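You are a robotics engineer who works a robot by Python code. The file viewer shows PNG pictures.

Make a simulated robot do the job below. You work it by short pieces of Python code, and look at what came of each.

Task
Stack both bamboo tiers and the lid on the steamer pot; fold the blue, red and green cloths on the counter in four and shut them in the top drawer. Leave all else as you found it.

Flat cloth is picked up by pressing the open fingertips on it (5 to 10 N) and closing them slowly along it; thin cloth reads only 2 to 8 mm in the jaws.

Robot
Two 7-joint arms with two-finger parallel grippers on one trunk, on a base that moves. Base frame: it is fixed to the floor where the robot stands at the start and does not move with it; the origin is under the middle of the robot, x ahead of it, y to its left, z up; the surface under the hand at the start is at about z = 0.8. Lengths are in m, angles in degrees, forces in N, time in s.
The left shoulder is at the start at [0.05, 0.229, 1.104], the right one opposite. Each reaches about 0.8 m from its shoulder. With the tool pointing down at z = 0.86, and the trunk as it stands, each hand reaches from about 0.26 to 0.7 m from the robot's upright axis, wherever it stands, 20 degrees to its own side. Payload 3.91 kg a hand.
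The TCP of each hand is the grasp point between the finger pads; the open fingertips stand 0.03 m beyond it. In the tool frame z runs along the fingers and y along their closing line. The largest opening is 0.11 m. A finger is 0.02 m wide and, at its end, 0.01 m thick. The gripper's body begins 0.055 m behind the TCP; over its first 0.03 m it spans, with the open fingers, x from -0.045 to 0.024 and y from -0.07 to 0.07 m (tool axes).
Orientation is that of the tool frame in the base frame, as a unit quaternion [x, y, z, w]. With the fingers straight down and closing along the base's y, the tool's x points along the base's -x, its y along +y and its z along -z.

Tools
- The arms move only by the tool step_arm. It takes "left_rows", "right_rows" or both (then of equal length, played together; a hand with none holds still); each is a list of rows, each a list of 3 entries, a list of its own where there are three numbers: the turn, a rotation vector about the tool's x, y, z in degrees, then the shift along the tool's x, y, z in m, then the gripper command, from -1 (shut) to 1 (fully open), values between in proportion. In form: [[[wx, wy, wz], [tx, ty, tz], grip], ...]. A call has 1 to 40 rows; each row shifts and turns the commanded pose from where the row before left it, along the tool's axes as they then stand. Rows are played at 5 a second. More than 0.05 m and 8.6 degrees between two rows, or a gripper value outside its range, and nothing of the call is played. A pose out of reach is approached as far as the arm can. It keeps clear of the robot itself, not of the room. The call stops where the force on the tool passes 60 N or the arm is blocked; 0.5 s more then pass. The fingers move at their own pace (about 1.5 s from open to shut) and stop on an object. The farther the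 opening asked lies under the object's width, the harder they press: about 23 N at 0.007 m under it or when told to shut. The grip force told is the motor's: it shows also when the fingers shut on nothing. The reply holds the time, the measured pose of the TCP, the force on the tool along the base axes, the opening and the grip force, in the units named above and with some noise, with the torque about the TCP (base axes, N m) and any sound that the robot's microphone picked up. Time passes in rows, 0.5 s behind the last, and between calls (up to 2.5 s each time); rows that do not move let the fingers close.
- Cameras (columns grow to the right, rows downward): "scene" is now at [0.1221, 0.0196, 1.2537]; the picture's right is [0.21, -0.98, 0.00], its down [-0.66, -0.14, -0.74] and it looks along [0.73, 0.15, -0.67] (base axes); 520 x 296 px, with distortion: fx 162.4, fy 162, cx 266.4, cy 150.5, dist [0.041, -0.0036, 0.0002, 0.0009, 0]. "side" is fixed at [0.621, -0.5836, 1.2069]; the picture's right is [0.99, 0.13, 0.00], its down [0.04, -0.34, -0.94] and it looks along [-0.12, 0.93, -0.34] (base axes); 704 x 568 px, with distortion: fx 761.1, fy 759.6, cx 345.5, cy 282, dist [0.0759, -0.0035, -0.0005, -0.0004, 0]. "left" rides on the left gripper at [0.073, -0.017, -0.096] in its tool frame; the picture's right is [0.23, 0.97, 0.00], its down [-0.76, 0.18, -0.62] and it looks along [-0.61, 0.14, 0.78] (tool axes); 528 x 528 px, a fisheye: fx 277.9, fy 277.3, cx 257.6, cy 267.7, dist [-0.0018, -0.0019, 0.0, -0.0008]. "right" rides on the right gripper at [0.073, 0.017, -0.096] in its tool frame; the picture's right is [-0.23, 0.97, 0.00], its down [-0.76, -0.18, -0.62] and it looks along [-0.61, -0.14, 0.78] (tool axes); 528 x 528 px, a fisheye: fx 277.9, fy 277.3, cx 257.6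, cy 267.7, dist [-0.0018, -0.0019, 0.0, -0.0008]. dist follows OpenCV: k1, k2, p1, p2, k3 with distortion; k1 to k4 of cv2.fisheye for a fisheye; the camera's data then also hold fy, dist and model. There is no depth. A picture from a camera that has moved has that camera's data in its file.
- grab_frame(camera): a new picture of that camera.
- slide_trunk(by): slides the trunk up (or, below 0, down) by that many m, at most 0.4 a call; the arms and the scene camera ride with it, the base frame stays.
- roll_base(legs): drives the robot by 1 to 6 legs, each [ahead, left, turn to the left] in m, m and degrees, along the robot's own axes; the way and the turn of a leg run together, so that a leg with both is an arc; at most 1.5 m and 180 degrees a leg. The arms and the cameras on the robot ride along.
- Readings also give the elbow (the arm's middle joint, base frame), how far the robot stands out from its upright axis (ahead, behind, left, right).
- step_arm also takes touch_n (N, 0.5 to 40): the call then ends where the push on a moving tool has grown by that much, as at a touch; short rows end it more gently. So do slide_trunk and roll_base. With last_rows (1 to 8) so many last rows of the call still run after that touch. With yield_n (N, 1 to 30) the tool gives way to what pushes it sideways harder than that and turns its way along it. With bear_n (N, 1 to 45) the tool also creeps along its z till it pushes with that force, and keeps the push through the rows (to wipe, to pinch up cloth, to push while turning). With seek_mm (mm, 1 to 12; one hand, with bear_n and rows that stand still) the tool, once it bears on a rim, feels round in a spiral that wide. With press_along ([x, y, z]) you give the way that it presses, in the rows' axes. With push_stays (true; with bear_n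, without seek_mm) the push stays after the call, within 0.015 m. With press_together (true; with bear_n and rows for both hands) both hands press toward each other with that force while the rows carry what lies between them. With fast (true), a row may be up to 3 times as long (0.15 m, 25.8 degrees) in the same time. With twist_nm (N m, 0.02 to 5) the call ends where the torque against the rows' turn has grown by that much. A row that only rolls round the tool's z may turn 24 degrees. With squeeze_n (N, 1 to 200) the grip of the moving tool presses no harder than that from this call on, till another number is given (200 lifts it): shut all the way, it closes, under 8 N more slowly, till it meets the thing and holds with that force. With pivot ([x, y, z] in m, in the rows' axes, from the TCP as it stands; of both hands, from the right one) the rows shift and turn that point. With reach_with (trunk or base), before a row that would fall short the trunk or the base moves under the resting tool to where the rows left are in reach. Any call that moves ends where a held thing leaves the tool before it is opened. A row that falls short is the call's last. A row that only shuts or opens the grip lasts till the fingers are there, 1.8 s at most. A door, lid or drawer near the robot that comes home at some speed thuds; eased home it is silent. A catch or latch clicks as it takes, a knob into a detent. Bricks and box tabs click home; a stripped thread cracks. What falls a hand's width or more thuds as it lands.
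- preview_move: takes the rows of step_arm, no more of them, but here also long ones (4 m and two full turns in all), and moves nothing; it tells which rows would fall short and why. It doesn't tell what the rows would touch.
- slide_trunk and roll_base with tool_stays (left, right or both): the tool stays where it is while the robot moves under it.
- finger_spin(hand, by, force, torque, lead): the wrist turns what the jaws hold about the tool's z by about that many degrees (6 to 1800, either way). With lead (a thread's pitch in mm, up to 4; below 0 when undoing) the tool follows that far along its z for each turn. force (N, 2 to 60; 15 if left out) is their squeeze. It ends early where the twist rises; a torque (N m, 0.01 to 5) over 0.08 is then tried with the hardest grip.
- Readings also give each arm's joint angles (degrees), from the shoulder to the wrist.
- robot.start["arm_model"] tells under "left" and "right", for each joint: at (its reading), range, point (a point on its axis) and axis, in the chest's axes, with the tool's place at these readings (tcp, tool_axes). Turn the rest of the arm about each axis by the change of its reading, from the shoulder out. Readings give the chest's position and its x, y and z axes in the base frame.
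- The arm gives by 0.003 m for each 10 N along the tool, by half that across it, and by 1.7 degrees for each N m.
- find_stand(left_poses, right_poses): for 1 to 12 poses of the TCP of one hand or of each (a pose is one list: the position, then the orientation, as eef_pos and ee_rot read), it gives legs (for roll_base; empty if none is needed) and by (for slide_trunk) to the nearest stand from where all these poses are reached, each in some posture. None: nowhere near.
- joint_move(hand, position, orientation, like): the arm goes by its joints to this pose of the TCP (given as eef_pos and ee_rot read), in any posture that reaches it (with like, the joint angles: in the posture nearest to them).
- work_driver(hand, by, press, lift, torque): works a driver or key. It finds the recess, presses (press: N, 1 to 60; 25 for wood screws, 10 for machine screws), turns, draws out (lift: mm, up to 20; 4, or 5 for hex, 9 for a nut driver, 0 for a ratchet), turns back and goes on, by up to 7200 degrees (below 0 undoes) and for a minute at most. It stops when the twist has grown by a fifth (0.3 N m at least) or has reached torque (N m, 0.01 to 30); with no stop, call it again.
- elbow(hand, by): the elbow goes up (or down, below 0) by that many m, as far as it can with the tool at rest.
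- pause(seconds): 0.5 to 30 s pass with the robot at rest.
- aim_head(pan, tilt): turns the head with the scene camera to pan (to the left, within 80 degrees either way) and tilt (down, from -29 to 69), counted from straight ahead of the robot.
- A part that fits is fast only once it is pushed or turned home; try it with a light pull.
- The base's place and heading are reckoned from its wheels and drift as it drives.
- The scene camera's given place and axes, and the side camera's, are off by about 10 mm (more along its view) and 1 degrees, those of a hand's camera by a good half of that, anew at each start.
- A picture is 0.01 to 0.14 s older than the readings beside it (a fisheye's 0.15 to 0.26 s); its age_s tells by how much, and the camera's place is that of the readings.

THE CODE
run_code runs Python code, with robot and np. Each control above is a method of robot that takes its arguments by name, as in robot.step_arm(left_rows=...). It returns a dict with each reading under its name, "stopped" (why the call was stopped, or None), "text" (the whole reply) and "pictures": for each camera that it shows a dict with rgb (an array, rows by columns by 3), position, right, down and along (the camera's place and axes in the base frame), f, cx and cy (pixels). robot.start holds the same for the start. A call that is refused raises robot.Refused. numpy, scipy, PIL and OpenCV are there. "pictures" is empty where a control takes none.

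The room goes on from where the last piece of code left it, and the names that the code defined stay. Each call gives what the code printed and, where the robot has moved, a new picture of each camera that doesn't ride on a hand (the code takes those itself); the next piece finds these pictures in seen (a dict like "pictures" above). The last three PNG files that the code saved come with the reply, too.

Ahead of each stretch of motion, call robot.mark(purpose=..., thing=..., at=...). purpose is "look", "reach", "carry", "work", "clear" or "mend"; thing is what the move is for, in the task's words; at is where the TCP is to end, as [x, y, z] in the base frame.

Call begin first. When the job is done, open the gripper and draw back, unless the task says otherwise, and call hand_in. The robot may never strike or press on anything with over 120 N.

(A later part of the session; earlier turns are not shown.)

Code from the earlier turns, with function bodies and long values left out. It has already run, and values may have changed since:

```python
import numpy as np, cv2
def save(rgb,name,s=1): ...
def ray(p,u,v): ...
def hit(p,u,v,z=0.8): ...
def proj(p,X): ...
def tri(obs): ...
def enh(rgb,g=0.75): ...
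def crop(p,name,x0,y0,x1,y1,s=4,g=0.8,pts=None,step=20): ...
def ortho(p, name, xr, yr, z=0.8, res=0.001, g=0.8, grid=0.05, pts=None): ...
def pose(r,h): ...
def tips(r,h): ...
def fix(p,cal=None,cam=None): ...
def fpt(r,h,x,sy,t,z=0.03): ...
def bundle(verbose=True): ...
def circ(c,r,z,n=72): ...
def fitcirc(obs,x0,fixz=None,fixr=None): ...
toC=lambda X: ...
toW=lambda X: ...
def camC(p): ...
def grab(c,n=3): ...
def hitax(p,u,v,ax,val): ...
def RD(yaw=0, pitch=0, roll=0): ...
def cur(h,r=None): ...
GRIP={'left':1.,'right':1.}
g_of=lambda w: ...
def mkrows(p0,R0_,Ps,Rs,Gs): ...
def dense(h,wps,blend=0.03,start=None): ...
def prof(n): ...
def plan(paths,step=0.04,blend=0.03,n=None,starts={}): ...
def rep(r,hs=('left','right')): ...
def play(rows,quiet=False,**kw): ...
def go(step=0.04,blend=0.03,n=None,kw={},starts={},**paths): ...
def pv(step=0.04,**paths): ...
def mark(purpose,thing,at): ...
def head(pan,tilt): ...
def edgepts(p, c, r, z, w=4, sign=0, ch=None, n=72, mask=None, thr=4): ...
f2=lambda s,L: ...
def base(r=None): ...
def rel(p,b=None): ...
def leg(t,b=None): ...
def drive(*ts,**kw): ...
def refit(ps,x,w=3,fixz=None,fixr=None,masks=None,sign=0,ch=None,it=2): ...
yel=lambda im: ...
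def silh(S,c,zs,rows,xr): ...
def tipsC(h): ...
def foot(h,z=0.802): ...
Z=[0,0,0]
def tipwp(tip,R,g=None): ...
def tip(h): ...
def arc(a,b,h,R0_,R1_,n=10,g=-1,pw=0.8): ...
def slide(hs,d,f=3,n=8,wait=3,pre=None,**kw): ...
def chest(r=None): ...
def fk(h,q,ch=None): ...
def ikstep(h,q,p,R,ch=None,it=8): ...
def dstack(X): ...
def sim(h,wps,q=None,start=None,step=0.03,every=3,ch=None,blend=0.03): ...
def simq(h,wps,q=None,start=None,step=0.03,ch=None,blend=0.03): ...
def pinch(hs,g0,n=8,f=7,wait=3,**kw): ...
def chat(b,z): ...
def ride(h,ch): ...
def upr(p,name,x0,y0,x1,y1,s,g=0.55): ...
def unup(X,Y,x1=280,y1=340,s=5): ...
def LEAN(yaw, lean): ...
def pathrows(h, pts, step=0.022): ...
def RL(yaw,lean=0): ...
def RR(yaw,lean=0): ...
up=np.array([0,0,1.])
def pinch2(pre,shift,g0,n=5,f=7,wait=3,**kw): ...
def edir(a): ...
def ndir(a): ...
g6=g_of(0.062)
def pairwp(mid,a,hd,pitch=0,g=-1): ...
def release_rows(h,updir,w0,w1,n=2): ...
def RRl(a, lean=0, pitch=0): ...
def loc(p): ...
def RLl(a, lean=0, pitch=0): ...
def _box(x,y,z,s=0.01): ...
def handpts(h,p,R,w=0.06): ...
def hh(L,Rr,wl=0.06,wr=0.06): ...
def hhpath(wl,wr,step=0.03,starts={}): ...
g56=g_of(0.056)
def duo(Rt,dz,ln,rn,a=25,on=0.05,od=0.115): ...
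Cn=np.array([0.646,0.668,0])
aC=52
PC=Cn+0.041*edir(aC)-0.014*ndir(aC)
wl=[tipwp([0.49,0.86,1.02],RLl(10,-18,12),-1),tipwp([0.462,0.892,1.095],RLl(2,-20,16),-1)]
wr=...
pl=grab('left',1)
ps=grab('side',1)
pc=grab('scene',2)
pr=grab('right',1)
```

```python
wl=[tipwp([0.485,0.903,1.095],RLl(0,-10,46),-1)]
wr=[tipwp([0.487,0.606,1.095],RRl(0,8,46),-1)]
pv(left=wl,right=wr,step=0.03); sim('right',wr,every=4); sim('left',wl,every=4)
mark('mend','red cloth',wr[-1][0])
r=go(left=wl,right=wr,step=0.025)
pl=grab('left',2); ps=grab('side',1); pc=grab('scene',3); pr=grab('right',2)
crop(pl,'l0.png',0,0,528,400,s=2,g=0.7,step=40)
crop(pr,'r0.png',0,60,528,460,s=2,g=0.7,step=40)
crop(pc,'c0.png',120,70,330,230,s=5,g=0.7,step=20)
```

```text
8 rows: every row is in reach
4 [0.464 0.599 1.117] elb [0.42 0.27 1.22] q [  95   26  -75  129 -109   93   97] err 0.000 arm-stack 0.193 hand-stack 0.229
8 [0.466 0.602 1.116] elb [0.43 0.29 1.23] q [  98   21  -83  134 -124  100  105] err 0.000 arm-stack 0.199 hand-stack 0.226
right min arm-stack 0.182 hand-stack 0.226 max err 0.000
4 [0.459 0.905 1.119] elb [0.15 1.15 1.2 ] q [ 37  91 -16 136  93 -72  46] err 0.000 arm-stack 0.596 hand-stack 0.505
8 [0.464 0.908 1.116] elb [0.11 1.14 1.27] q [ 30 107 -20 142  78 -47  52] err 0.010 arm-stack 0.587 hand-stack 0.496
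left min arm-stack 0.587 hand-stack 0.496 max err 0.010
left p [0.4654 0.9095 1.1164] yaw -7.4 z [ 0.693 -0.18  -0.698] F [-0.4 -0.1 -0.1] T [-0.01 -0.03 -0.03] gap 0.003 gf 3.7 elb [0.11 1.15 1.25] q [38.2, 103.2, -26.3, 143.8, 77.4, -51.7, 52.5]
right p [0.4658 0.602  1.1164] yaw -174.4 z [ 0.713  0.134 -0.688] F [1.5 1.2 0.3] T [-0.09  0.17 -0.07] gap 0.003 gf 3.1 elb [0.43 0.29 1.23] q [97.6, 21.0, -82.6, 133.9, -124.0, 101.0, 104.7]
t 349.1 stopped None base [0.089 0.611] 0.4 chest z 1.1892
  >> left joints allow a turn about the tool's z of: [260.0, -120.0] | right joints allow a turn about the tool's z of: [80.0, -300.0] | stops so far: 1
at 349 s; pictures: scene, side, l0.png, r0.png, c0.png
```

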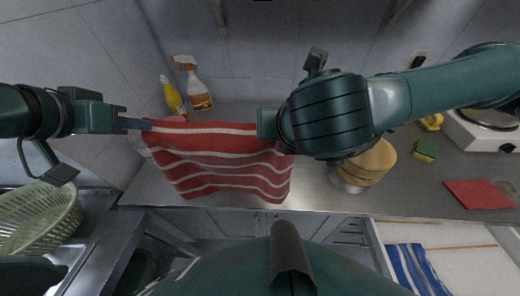

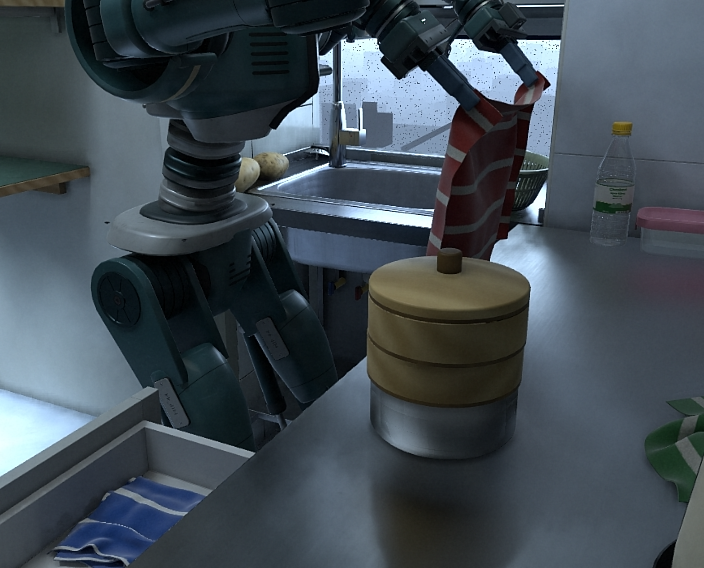

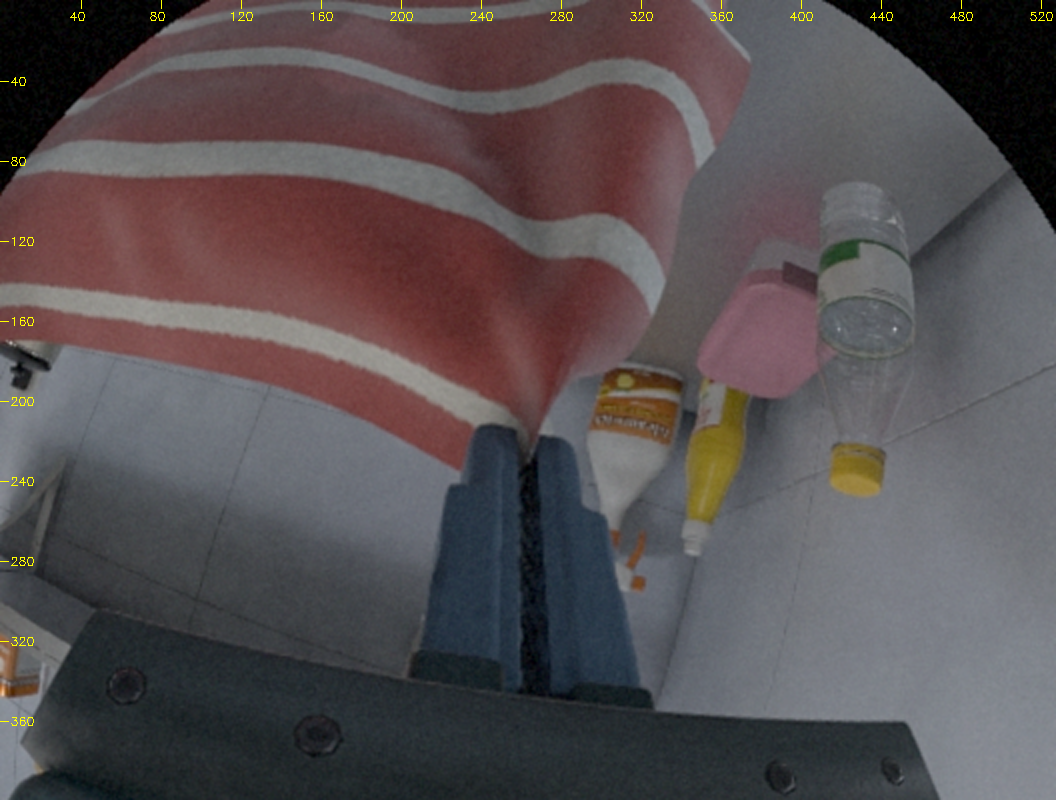

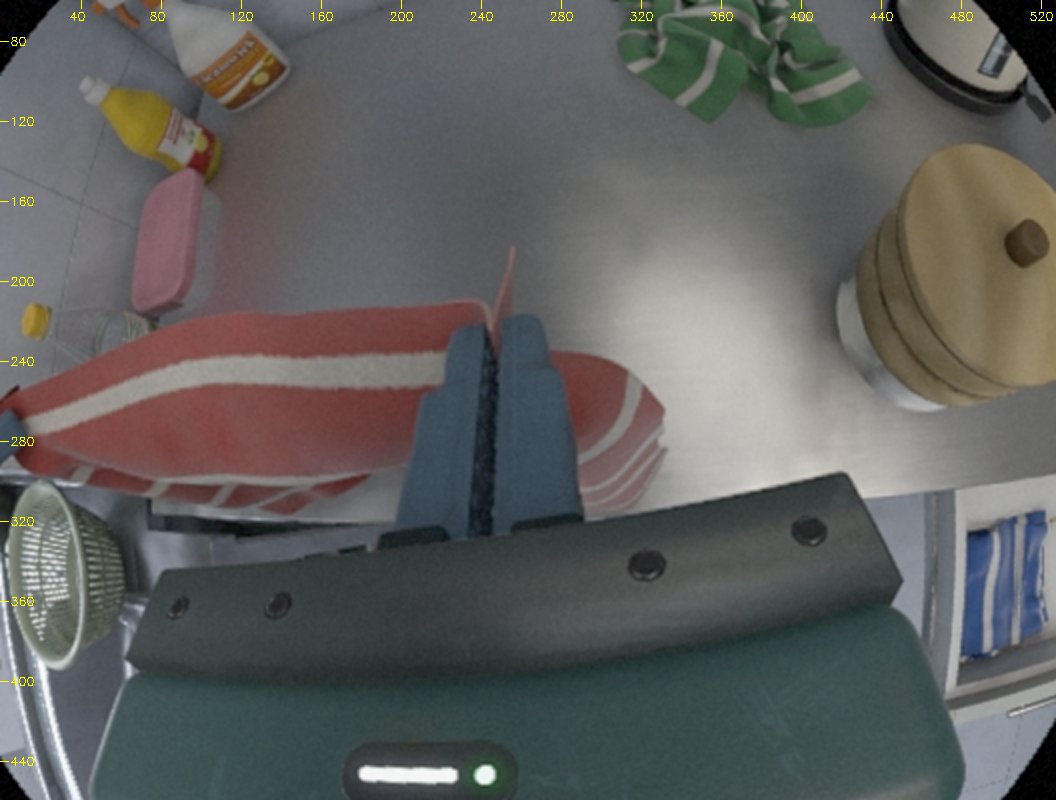

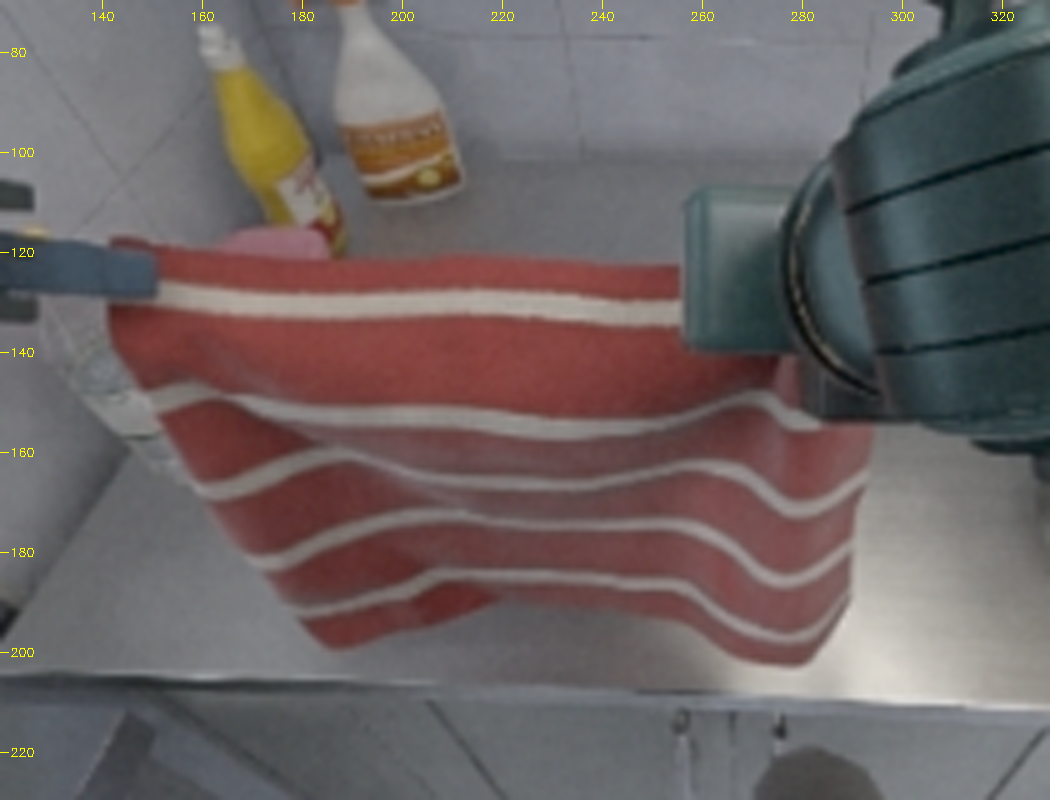

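```python
P=[(0.462,1.072,34),(0.52,1.045,34),(0.60,0.985,34),(0.68,0.90,34),(0.752,0.816,32)]
wl=[tipwp([u,0.905,z],RLl(0,-8*(1-i/4),p),-1) for i,(u,z,p) in enumerate(P)]
wr=[tipwp([u,0.606,z],RRl(0,6*(1-i/4),p),-1) for i,(u,z,p) in enumerate(P)]
rp=pv(left=wl,right=wr,step=0.025); sim('right',wr,every=4); sim('left',wl,every=4)
if 'every row' in rp['text']:
    mark('mend','red cloth',wr[-1][0])
    r=go(left=wl,right=wr,step=0.025,blend=0.02)
    pl=grab('left',2); ps=grab('side',2); pc=grab('scene',4); pr=grab('right',2)
    crop(pl,'l0.png',0,0,528,400,s=2,g=0.7,step=40)
    crop(ps,'s0.png',450,200,704,400,s=4,g=0.7,step=20)
    ortho(pc,'o1.png',(0.40,0.82),(0.48,1.03),z=0.803,res=0.0006,grid=0.05);
```

```text
21 rows: every row is in reach
4 [0.463 0.603 1.089] elb [0.43 0.3  1.21] q [  94   21  -81  129 -115  100  102] err 0.000 arm-stack 0.180 hand-stack 0.222
8 [0.559 0.604 1.028] elb [0.43 0.29 1.18] q [  88   21  -89  112 -125   88   90] err 0.000 arm-stack 0.151 hand-stack 0.154
12 [0.641 0.605 0.949] elb [0.44 0.32 1.14] q [  82   17  -94   91 -132   74   81] err 0.000 arm-stack 0.115 hand-stack 0.124
16 [0.717 0.606 0.863] elb [0.44 0.38 1.1 ] q [  74    6  -96   59 -131   59   68] err 0.000 arm-stack 0.071 hand-stack 0.138
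18 [0.736 0.606 0.841] elb [0.43 0.4  1.09] q [  72    1  -96   48 -129   55   62] err 0.000 arm-stack 0.067 hand-stack 0.146
right min arm-stack 0.067 hand-stack 0.124 max err 0.000
4 [0.467 0.909 1.087] elb [0.17 1.15 1.18] q [ 31  86 -16 140  78 -75  51] err 0.000 arm-stack 0.565 hand-stack 0.484
8 [0.561 0.907 1.026] elb [0.25 1.11 1.07] q [ 37  61 -29 123  56 -84  42] err 0.000 arm-stack 0.511 hand-stack 0.446
12 [0.642 0.906 0.947] elb [0.29 1.07 1.03] q [ 40  48 -37 103  44 -76  34] err 0.000 arm-stack 0.470 hand-stack 0.431
16 [0.717 0.905 0.863] elb [0.33 1.01 1.01] q [ 45  35 -43  75  38 -64  25] err 0.000 arm-stack 0.449 hand-stack 0.434
18 [0.736 0.905 0.841] elb [0.35 0.99 1.01] q [ 47  31 -44  65  38 -61  22] err 0.000 arm-stack 0.448 hand-stack 0.437
left min arm-stack 0.448 hand-stack 0.431 max err 0.000
left p [0.7353 0.9049 0.8409] yaw -0.2 z [ 0.532 -0.008 -0.847] F [-0.3  0.1  0.5] T [-0.03  0.01 -0.05] gap 0.003 gf 3.7 elb [0.35 0.99 1.01] q [46.9, 31.1, -44.7, 65.8, 38.4, -60.2, 22.7]
right p [0.7357 0.6065 0.8416] yaw 179.9 z [ 0.529  0.001 -0.848] F [0.7 0.8 0.5] T [-0.08  0.1  -0.05] gap 0.003 gf 2.0 elb [0.43 0.4  1.09] q [72.0, 0.9, -95.9, 47.9, -128.9, 55.1, 62.5]
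t 355.9 stopped None base [0.089 0.611] 0.4 chest z 1.1888
  >> left joints allow a turn about the tool's z of: [210.0, -200.0] | right joints allow a turn about the tool's z of: [120.0, -240.0] | stops so far: 1
at 356 s; pictures: scene, side, l0.png, s0.png, o1.png
```

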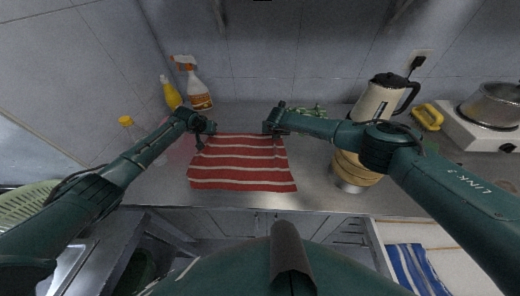

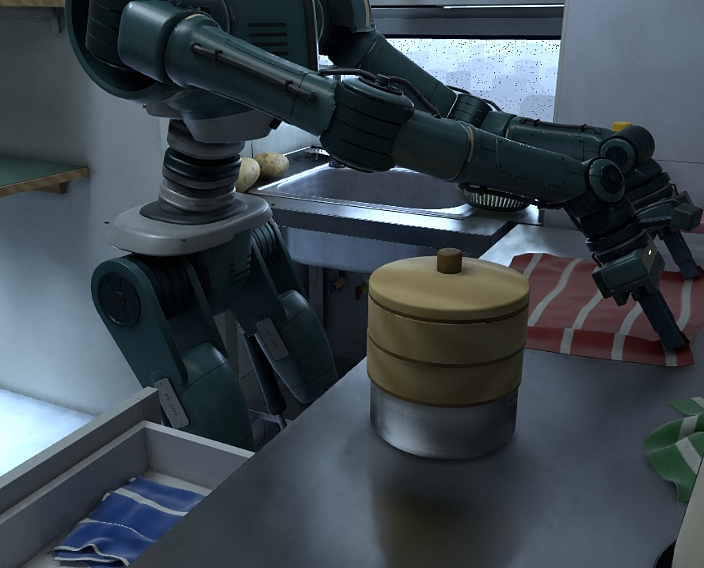

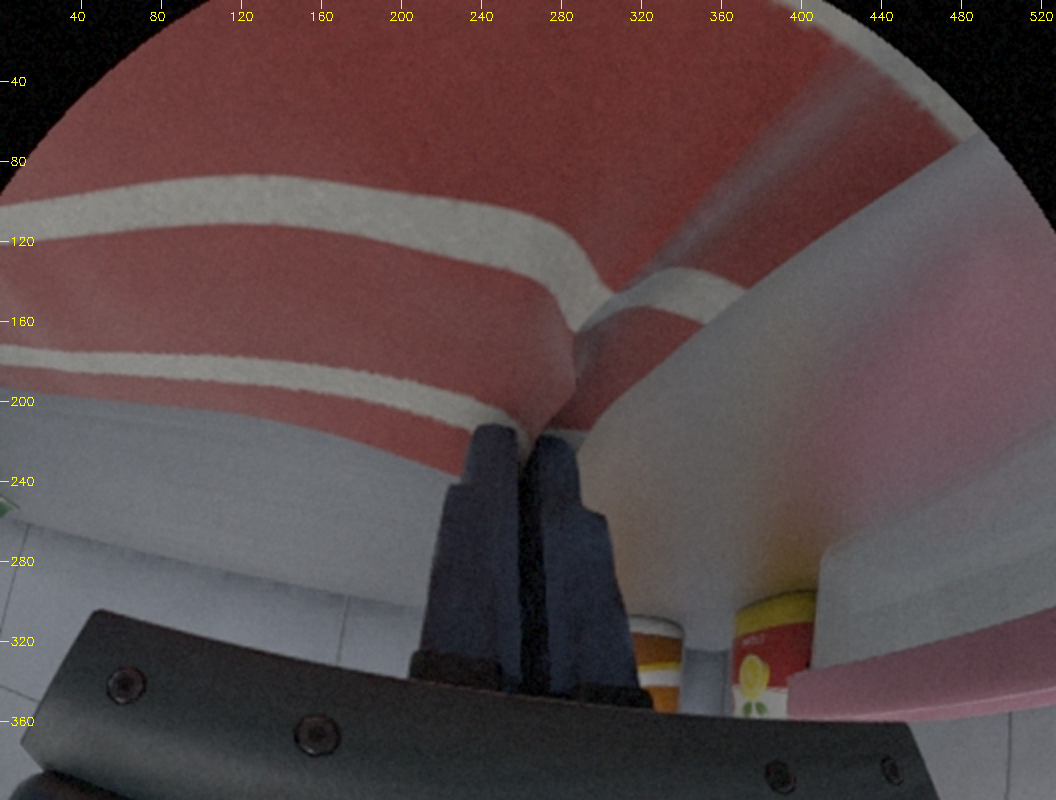

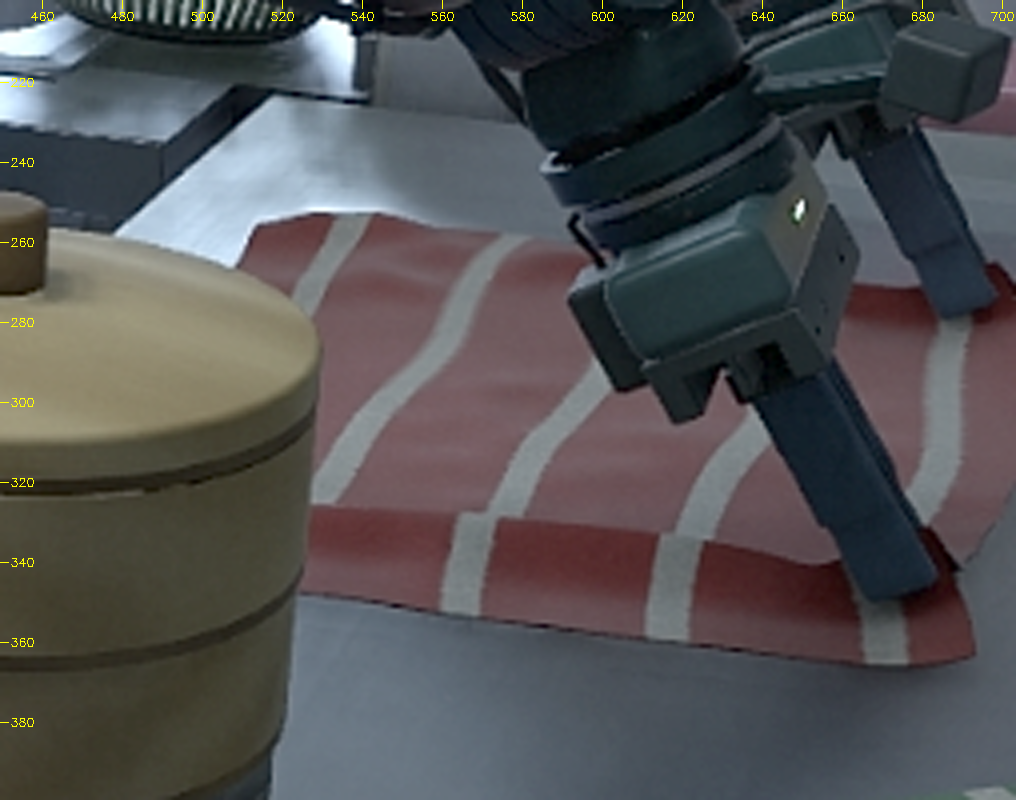

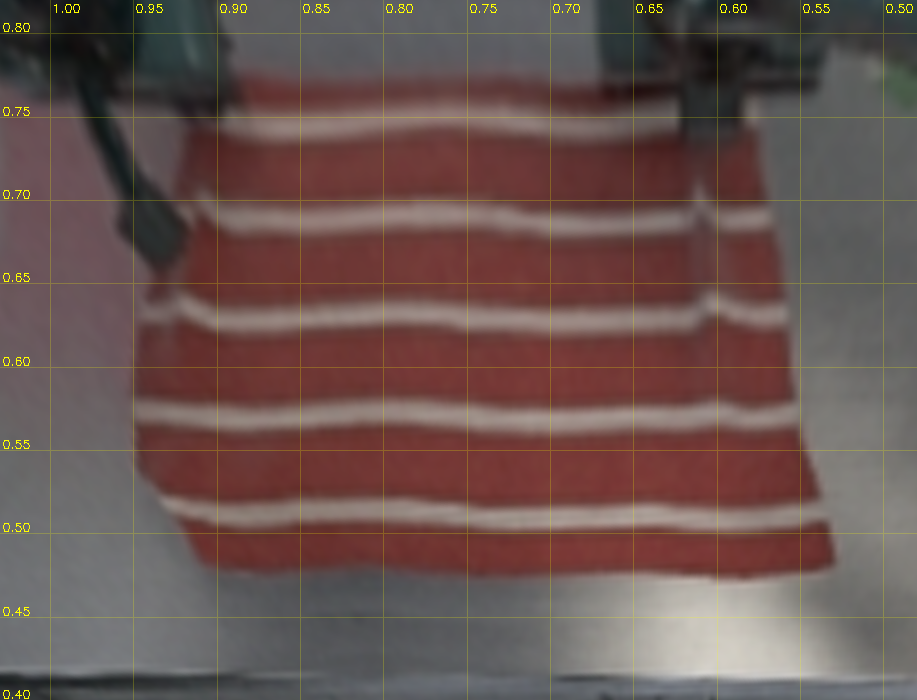

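```python
def spread(W,out,f=3,n=5,pre=-0.006,w0=0.003):
    rows={}
    for h,w1 in W.items():
        R=cur(h)[1]; s=R.T@np.array(out[h],float)*(w1-w0)/2/n
        rows[h]=[[Z,(R.T@(up*pre)).tolist(),GRIP[h]]]+[[Z,Z,GRIP[h]]]*2+[[Z,(s+[0,0,0.0001]).tolist(),g_of(w0+(w1-w0)*(i+1)/n)] for i in range(n)]+[[Z,Z,g_of(w1)]]
    return play(rows,bear_n=f)
mark('mend','red cloth',[0.736,0.588,0.833])
r=spread({'left':0.052,'right':0.04},{'left':[0,1,0],'right':[0,-1,0]})
pc=grab('scene',4); ps=grab('side',2)
ortho(pc,'o1.png',(0.40,0.82),(0.48,1.03),z=0.803,res=0.0006,grid=0.05)
crop(ps,'s0.png',450,200,704,400,s=4,g=0.7,step=20)
```

```text
left p [0.7351 0.9293 0.8348] yaw -0.1 z [ 0.532 -0.004 -0.847] F [ 0.1 -0.3  1.1] T [-0.01  0.01 -0.03] gap 0.0514 gf 0.0 elb [0.34 1.   1.01] q [46.4, 32.5, -43.8, 63.6, 40.3, -58.2, 19.2]
right p [0.7396 0.5889 0.8313] yaw 179.9 z [ 0.533 -0.    -0.846] F [-0.2  1.2  3.8] T [-0.16  0.07 -0.08] gap 0.04 gf 0.0 elb [0.43 0.39 1.09] q [71.1, 2.8, -96.0, 47.7, -129.1, 53.1, 61.4]
t 358.0 stopped None base [0.089 0.611] 0.4 chest z 1.1889
  >> left joints allow a turn about the tool's z of: [210.0, -220.0] | right joints allow a turn about the tool's z of: [130.0, -240.0] | stops so far: 1
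at 358 s; pictures: scene, side, o1.png, s0.png
```

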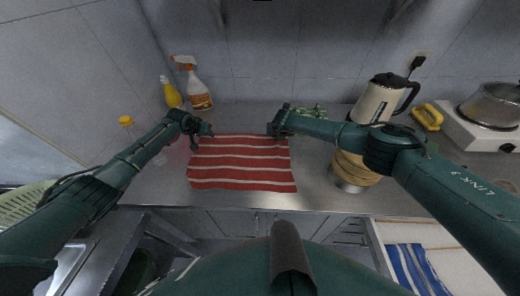

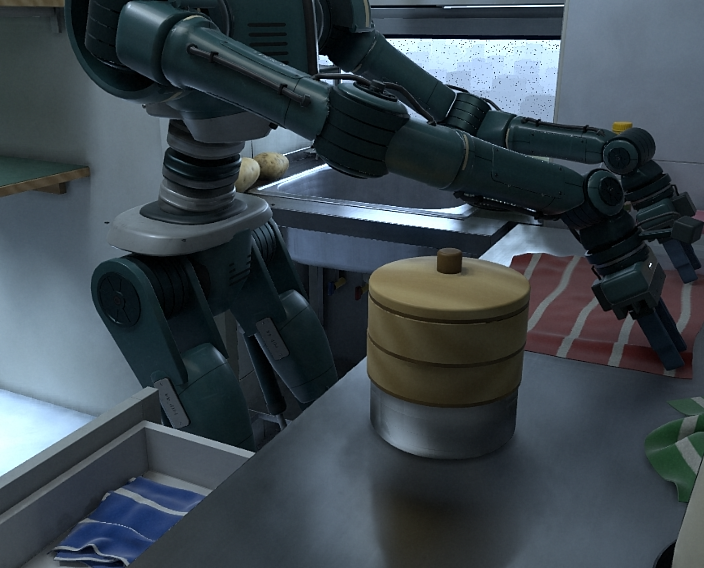

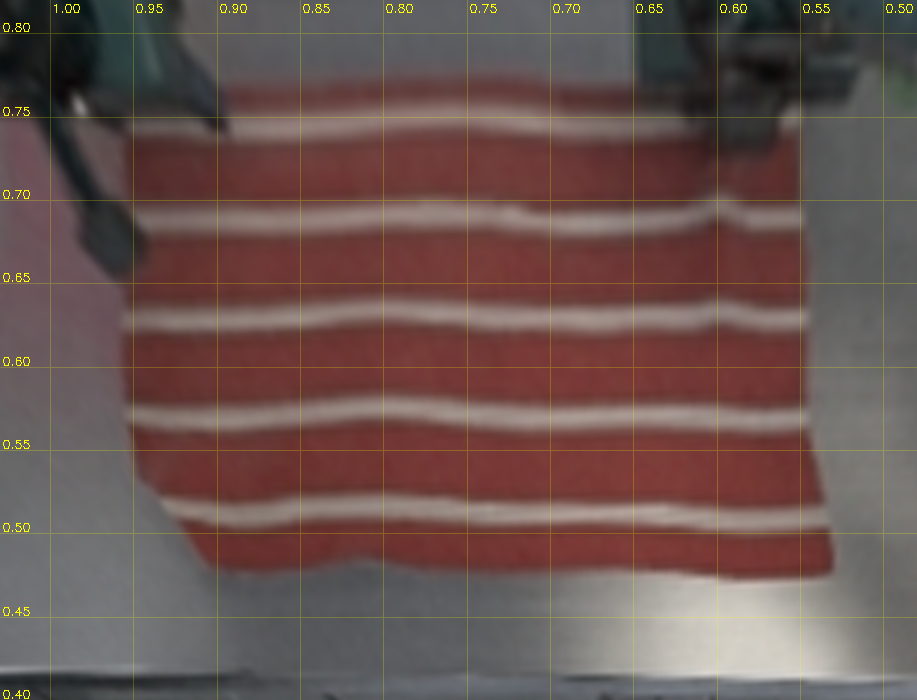

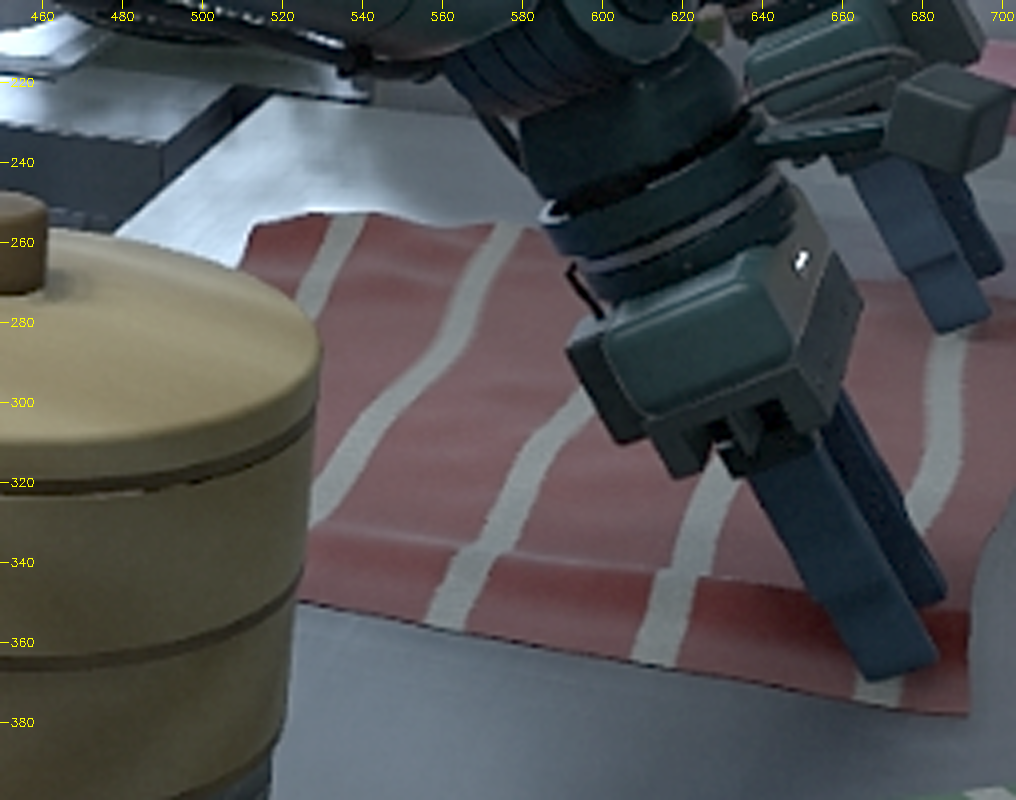

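```python
ML=np.array([0.625,0.942,0]); MR=np.array([0.624,0.562,0])
wl=[(cur('left')[0]+[-0.004,0,0.022],RLl(3,0,28),g6),tipwp(ML+[0.03,-0.005,0.84],RLl(75,0,3),g6),tipwp(ML+up*0.818,RLl(90),g6)]
wr=[(cur('right')[0]+[-0.004,0,0.022],RRl(3,0,28),g6),tipwp(MR+[0.03,0.005,0.84],RRl(75,0,3),g6),tipwp(MR+up*0.816,RRl(90),g6)]
pv(left=wl,right=wr,step=0.035); sim('right',wr,every=0)
mark('reach','red cloth',MR+up*0.846)
r=go(left=wl,right=wr,step=0.035,blend=0.015)
pl=grab('left',4); pr=grab('right',4)
ortho(pl,'o1.png',(0.44,0.80),(0.80,1.0),z=0.801,res=0.0004,grid=0.02,pts=foot('left'))
ortho(pr,'o0.png',(0.44,0.80),(0.50,0.70),z=0.801,res=0.0004,grid=0.02,pts=foot('right'));
```

```text
18 rows: every row is in reach
right min arm-stack 0.058 hand-stack 0.099 max err 0.000
left p [0.6256 0.9415 0.8481] yaw 90.2 z [-0.002  0.004 -1.   ] F [0.2 0.1 0.5] T [0.01 0.03 0.  ] gap 0.0625 gf 0.1 elb [0.33 0.99 0.99] q [40.8, 28.6, -24.5, 71.0, 37.7, -102.0, 101.2]
right p [0.6245 0.5615 0.8446] yaw -90.1 z [-0.006  0.002 -1.   ] F [0.4 0.  0.3] T [-0.01  0.05  0.02] gap 0.0618 gf 0.1 elb [0.44 0.34 1.11] q [75.8, 12.2, -96.3, 63.5, -98.2, 75.8, -36.7]
t 362.0 stopped None base [0.089 0.611] 0.4 chest z 1.1893
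  >> left joints allow a turn about the tool's z of: [280.0, -120.0] | right joints allow a turn about the tool's z of: [210.0, -130.0] | stops so far: 1
at 362 s; pictures: scene, side, o1.png, o0.png
```

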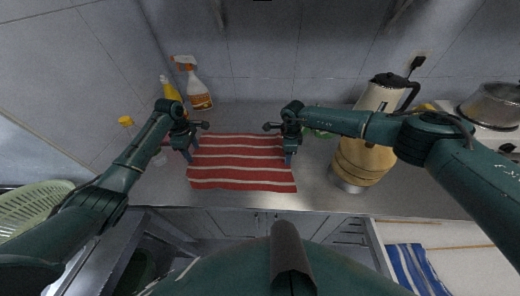

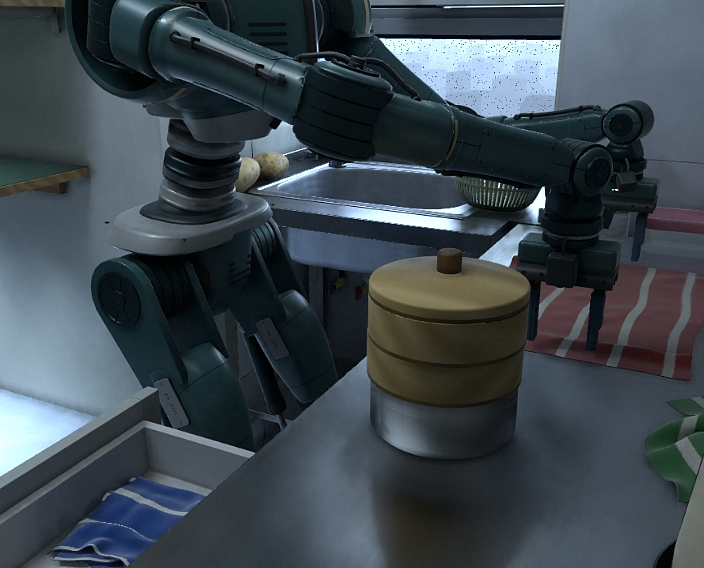

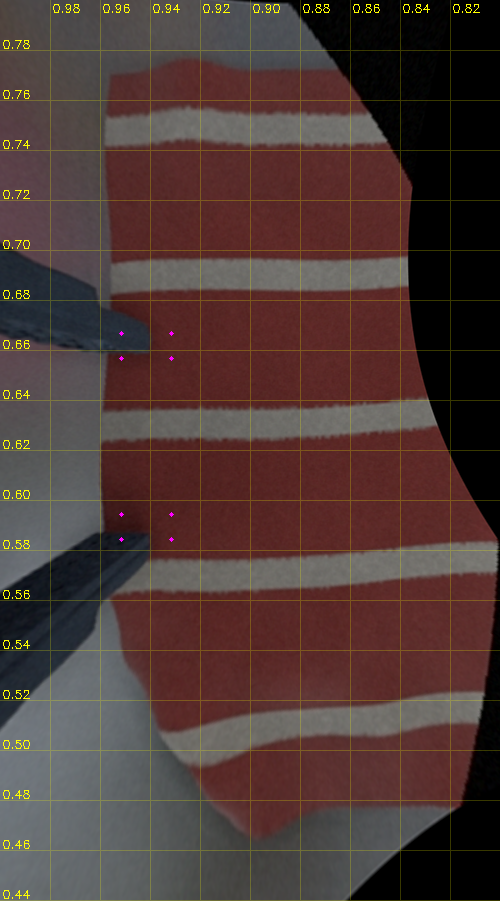

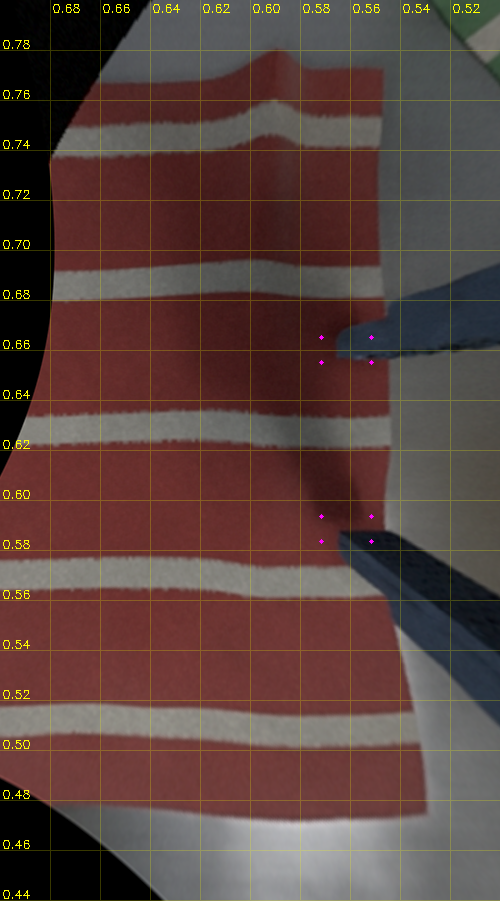

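```python
mark('reach','red cloth',MR+up*0.832)
r=pinch2({'left':-0.010*up,'right':-0.009*up},{},0.062,n=5,wait=3)
tl,tr=tip('left'),tip('right'); hd0=np.linalg.norm((tl-tr)[:2])/2; m=(tl+tr)/2; print(tl,tr,hd0)
if min(r['left_finger_gap'],r['right_finger_gap'])>0.002:
    W=[pairwp([m[0],m[1],0.85],0,hd0+0.001),pairwp([m[0]+0.025,m[1],0.95],0,hd0+0.0035,6)]
    wl=[w[0] for w in W]; wr=[w[1] for w in W]
    rp=pv(left=wl,right=wr,step=0.02)
    if 'every row' in rp['text']:
        mark('work','red cloth',wr[-1][0])
        r=go(left=wl,right=wr,step=0.022,blend=0.03)
pl=grab('left',2); pr=grab('right',2); ps=grab('side',3); pc=grab('scene',4)
crop(pl,'l0.png',100,0,428,300,s=3,g=0.7,step=40)
crop(pc,'c0.png',160,100,320,190,s=6.5,g=0.7,step=20)
crop(ps,'s0.png',500,160,704,400,s=4,g=0.7,step=20)
```

```text
left p [0.6259 0.9408 0.8338] yaw 90.0 z [-0.006  0.002 -1.   ] F [-1.   0.2  6.7] T [-0.    0.01 -0.01] gap 0.0037 gf 3.6 elb [0.33 0.98 0.99] q [40.4, 27.8, -24.8, 68.7, 37.1, -99.9, 100.3]
right p [0.6243 0.5619 0.8326] yaw -89.5 z [-0.006  0.002 -1.   ] F [-0.5  0.5  7.9] T [-0.04  0.09  0.01] gap 0.0033 gf 3.1 elb [0.44 0.34 1.11] q [74.6, 11.4, -96.7, 61.8, -98.7, 74.6, -37.9]
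t 370.2 stopped None base [0.089 0.611] 0.4 chest z 1.1892
  >> left joints allow a turn about the tool's z of: [280.0, -120.0] | right joints allow a turn about the tool's z of: [210.0, -130.0] | stops so far: 1
[0.62574364 0.94083772 0.8038006 ] [0.62409138 0.56200137 0.8026006 ] 0.1894199772585445
10 rows: every row is in reach
left p [0.6458 0.945  0.9764] yaw 90.2 z [ 0.103 -0.006 -0.995] F [-0.1 -0.3  0.1] T [ 0.01  0.01 -0.02] gap 0.0026 gf 23.2 elb [0.36 1.02 1.05] q [53.8, 35.1, -29.5, 78.0, 48.3, -109.3, 107.1]
right p [0.6468 0.5581 0.9764] yaw -90.4 z [ 0.103  0.001 -0.995] F [ 0.2  0.6 -0.4] T [-0.04  0.03  0.01] gap 0.0033 gf 2.5 elb [0.44 0.32 1.18] q [88.2, 15.9, -91.6, 71.6, -95.9, 84.1, -33.3]
t 372.5 stopped None base [0.089 0.611] 0.4 chest z 1.1894
  >> left joints allow a turn about the tool's z of: [290.0, -70.0] | right joints allow a turn about the tool's z of: [210.0, -130.0] | stops so far: 1
at 373 s; pictures: scene, side, l0.png, c0.png, s0.png
```

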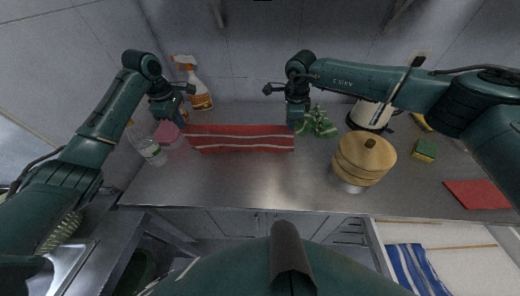

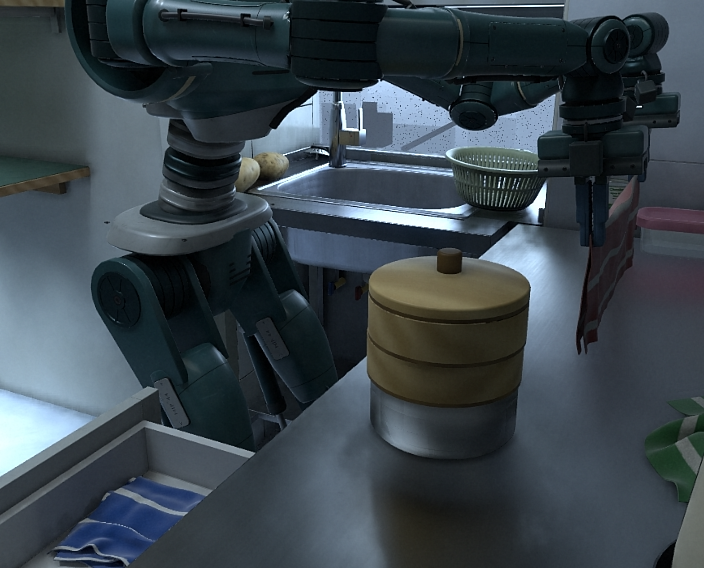

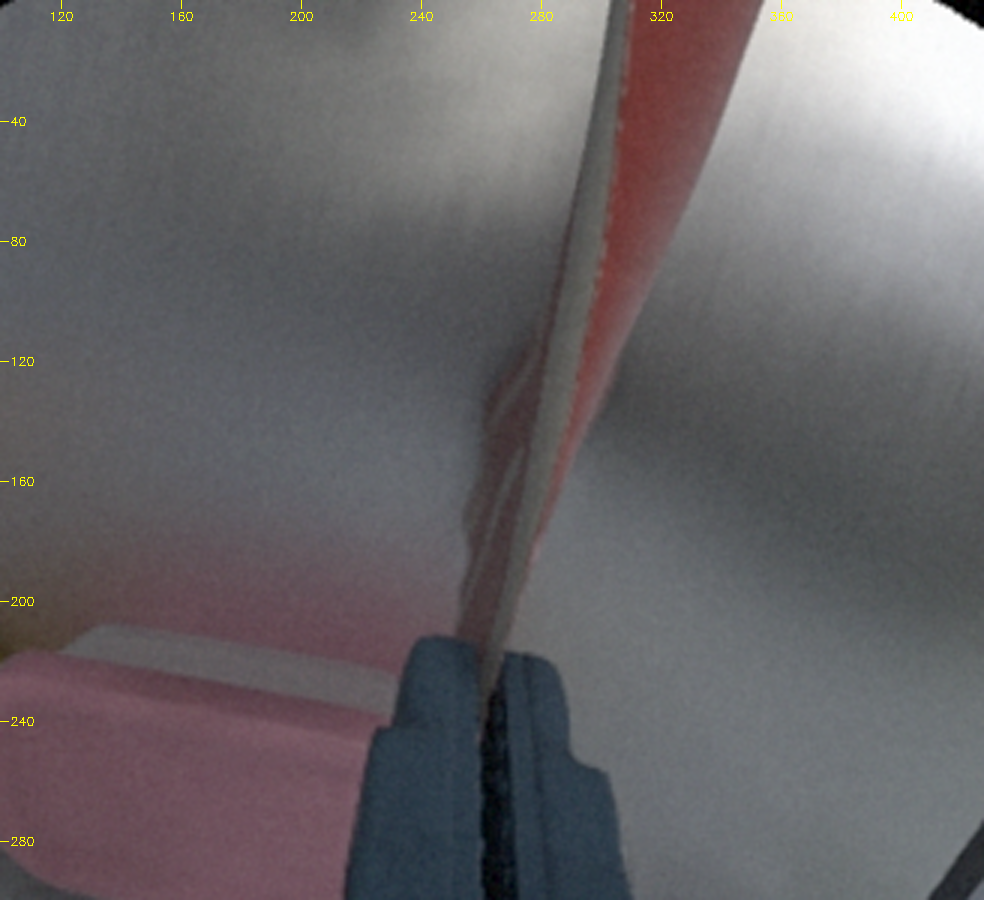

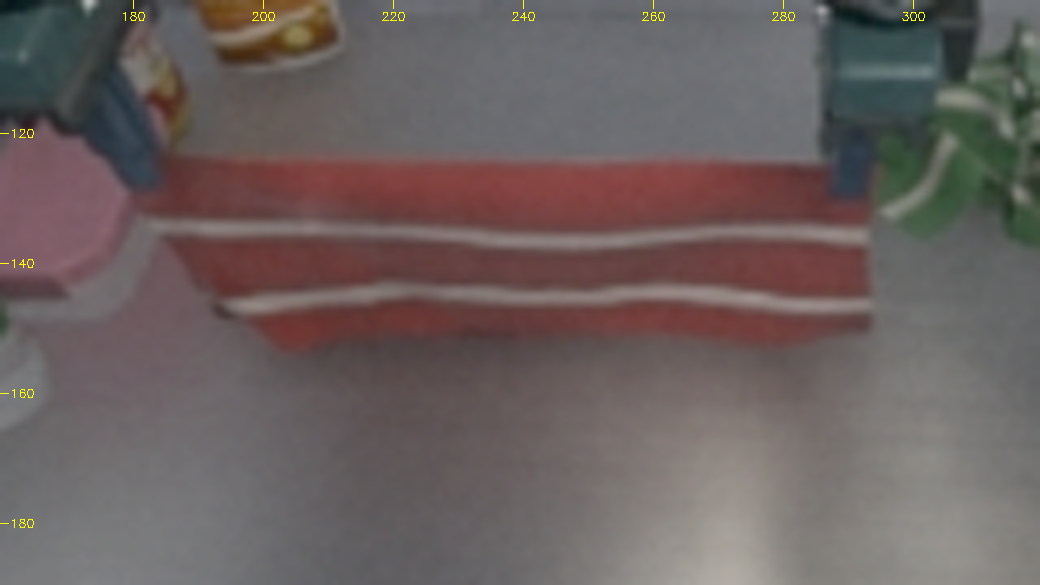

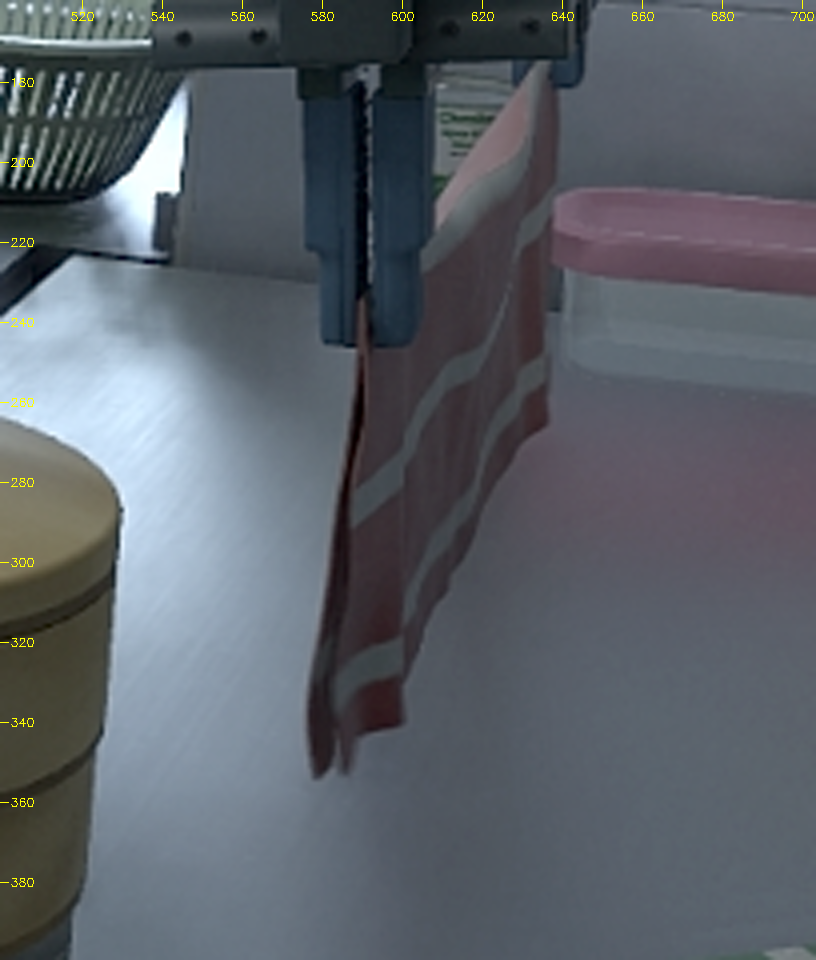

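```python
def shake(dirs,seq):
    rows={h:[[Z,(cur(h)[1].T@np.array(d,float)).tolist(),GRIP[h]] for d in seq] for h in dirs}
    return play(rows)
mark('mend','red cloth',cur('right')[0]+up*0.015)
a=0.023
r=shake(['left','right'],[[-a,0,0.015],[2*a,0,0],[-a,0,0],[-a,0,0],[2*a,0,0],[-a,0,0]])
pc=grab('scene',1); crop(pc,'c0.png',160,100,320,190,s=6.5,g=0.7,step=20)
```

```text
left p [0.6458 0.9452 0.991 ] yaw 90.2 z [ 0.108  0.001 -0.994] F [-0.1 -0.3  0.4] T [ 0.01  0.   -0.02] gap 0.0026 gf 22.8 elb [0.36 1.04 1.09] q [61.8, 42.0, -44.0, 78.5, 60.5, -103.9, 112.6]
right p [0.6467 0.5576 0.9915] yaw -90.4 z [ 0.105 -0.    -0.995] F [ 0.2  0.7 -0.1] T [-0.05  0.01  0.02] gap 0.003 gf 2.0 elb [0.44 0.32 1.19] q [89.6, 16.1, -90.8, 72.1, -95.0, 85.6, -33.3]
t 374.6 stopped None base [0.089 0.611] 0.4 chest z 1.1884
  >> left joints allow a turn about the tool's z of: [290.0, -70.0] | right joints allow a turn about the tool's z of: [200.0, -130.0] | stops so far: 1
at 375 s; pictures: scene, side, c0.png
```

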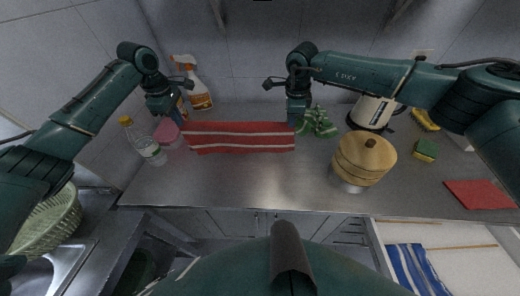

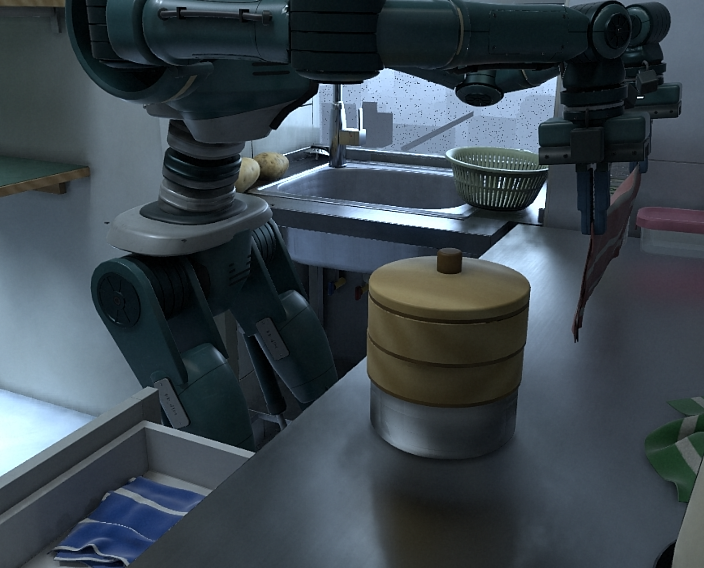

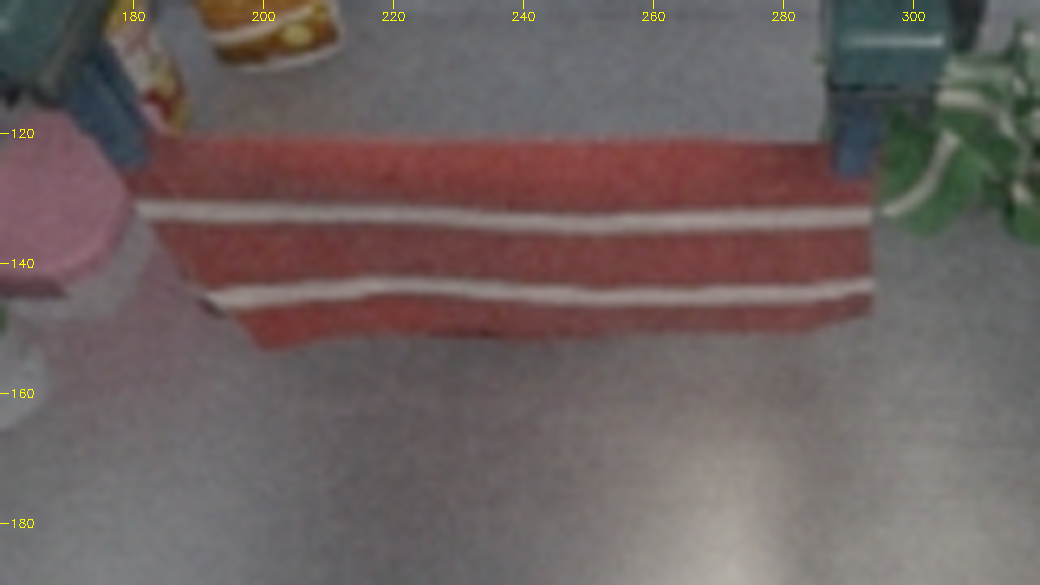

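```python
pl=grab('left',3); ps=grab('side',3); pc=grab('scene',6)
crop(pl,'l0.png',180,40,360,260,s=4.5,g=0.7,step=20)
crop(pc,'c0.png',160,100,320,190,s=6.5,g=0.7,step=20)
crop(ps,'s0.png',500,160,704,400,s=4,g=0.7,step=20)
```

```text
at 376 s; pictures: l0.png, c0.png, s0.png
```

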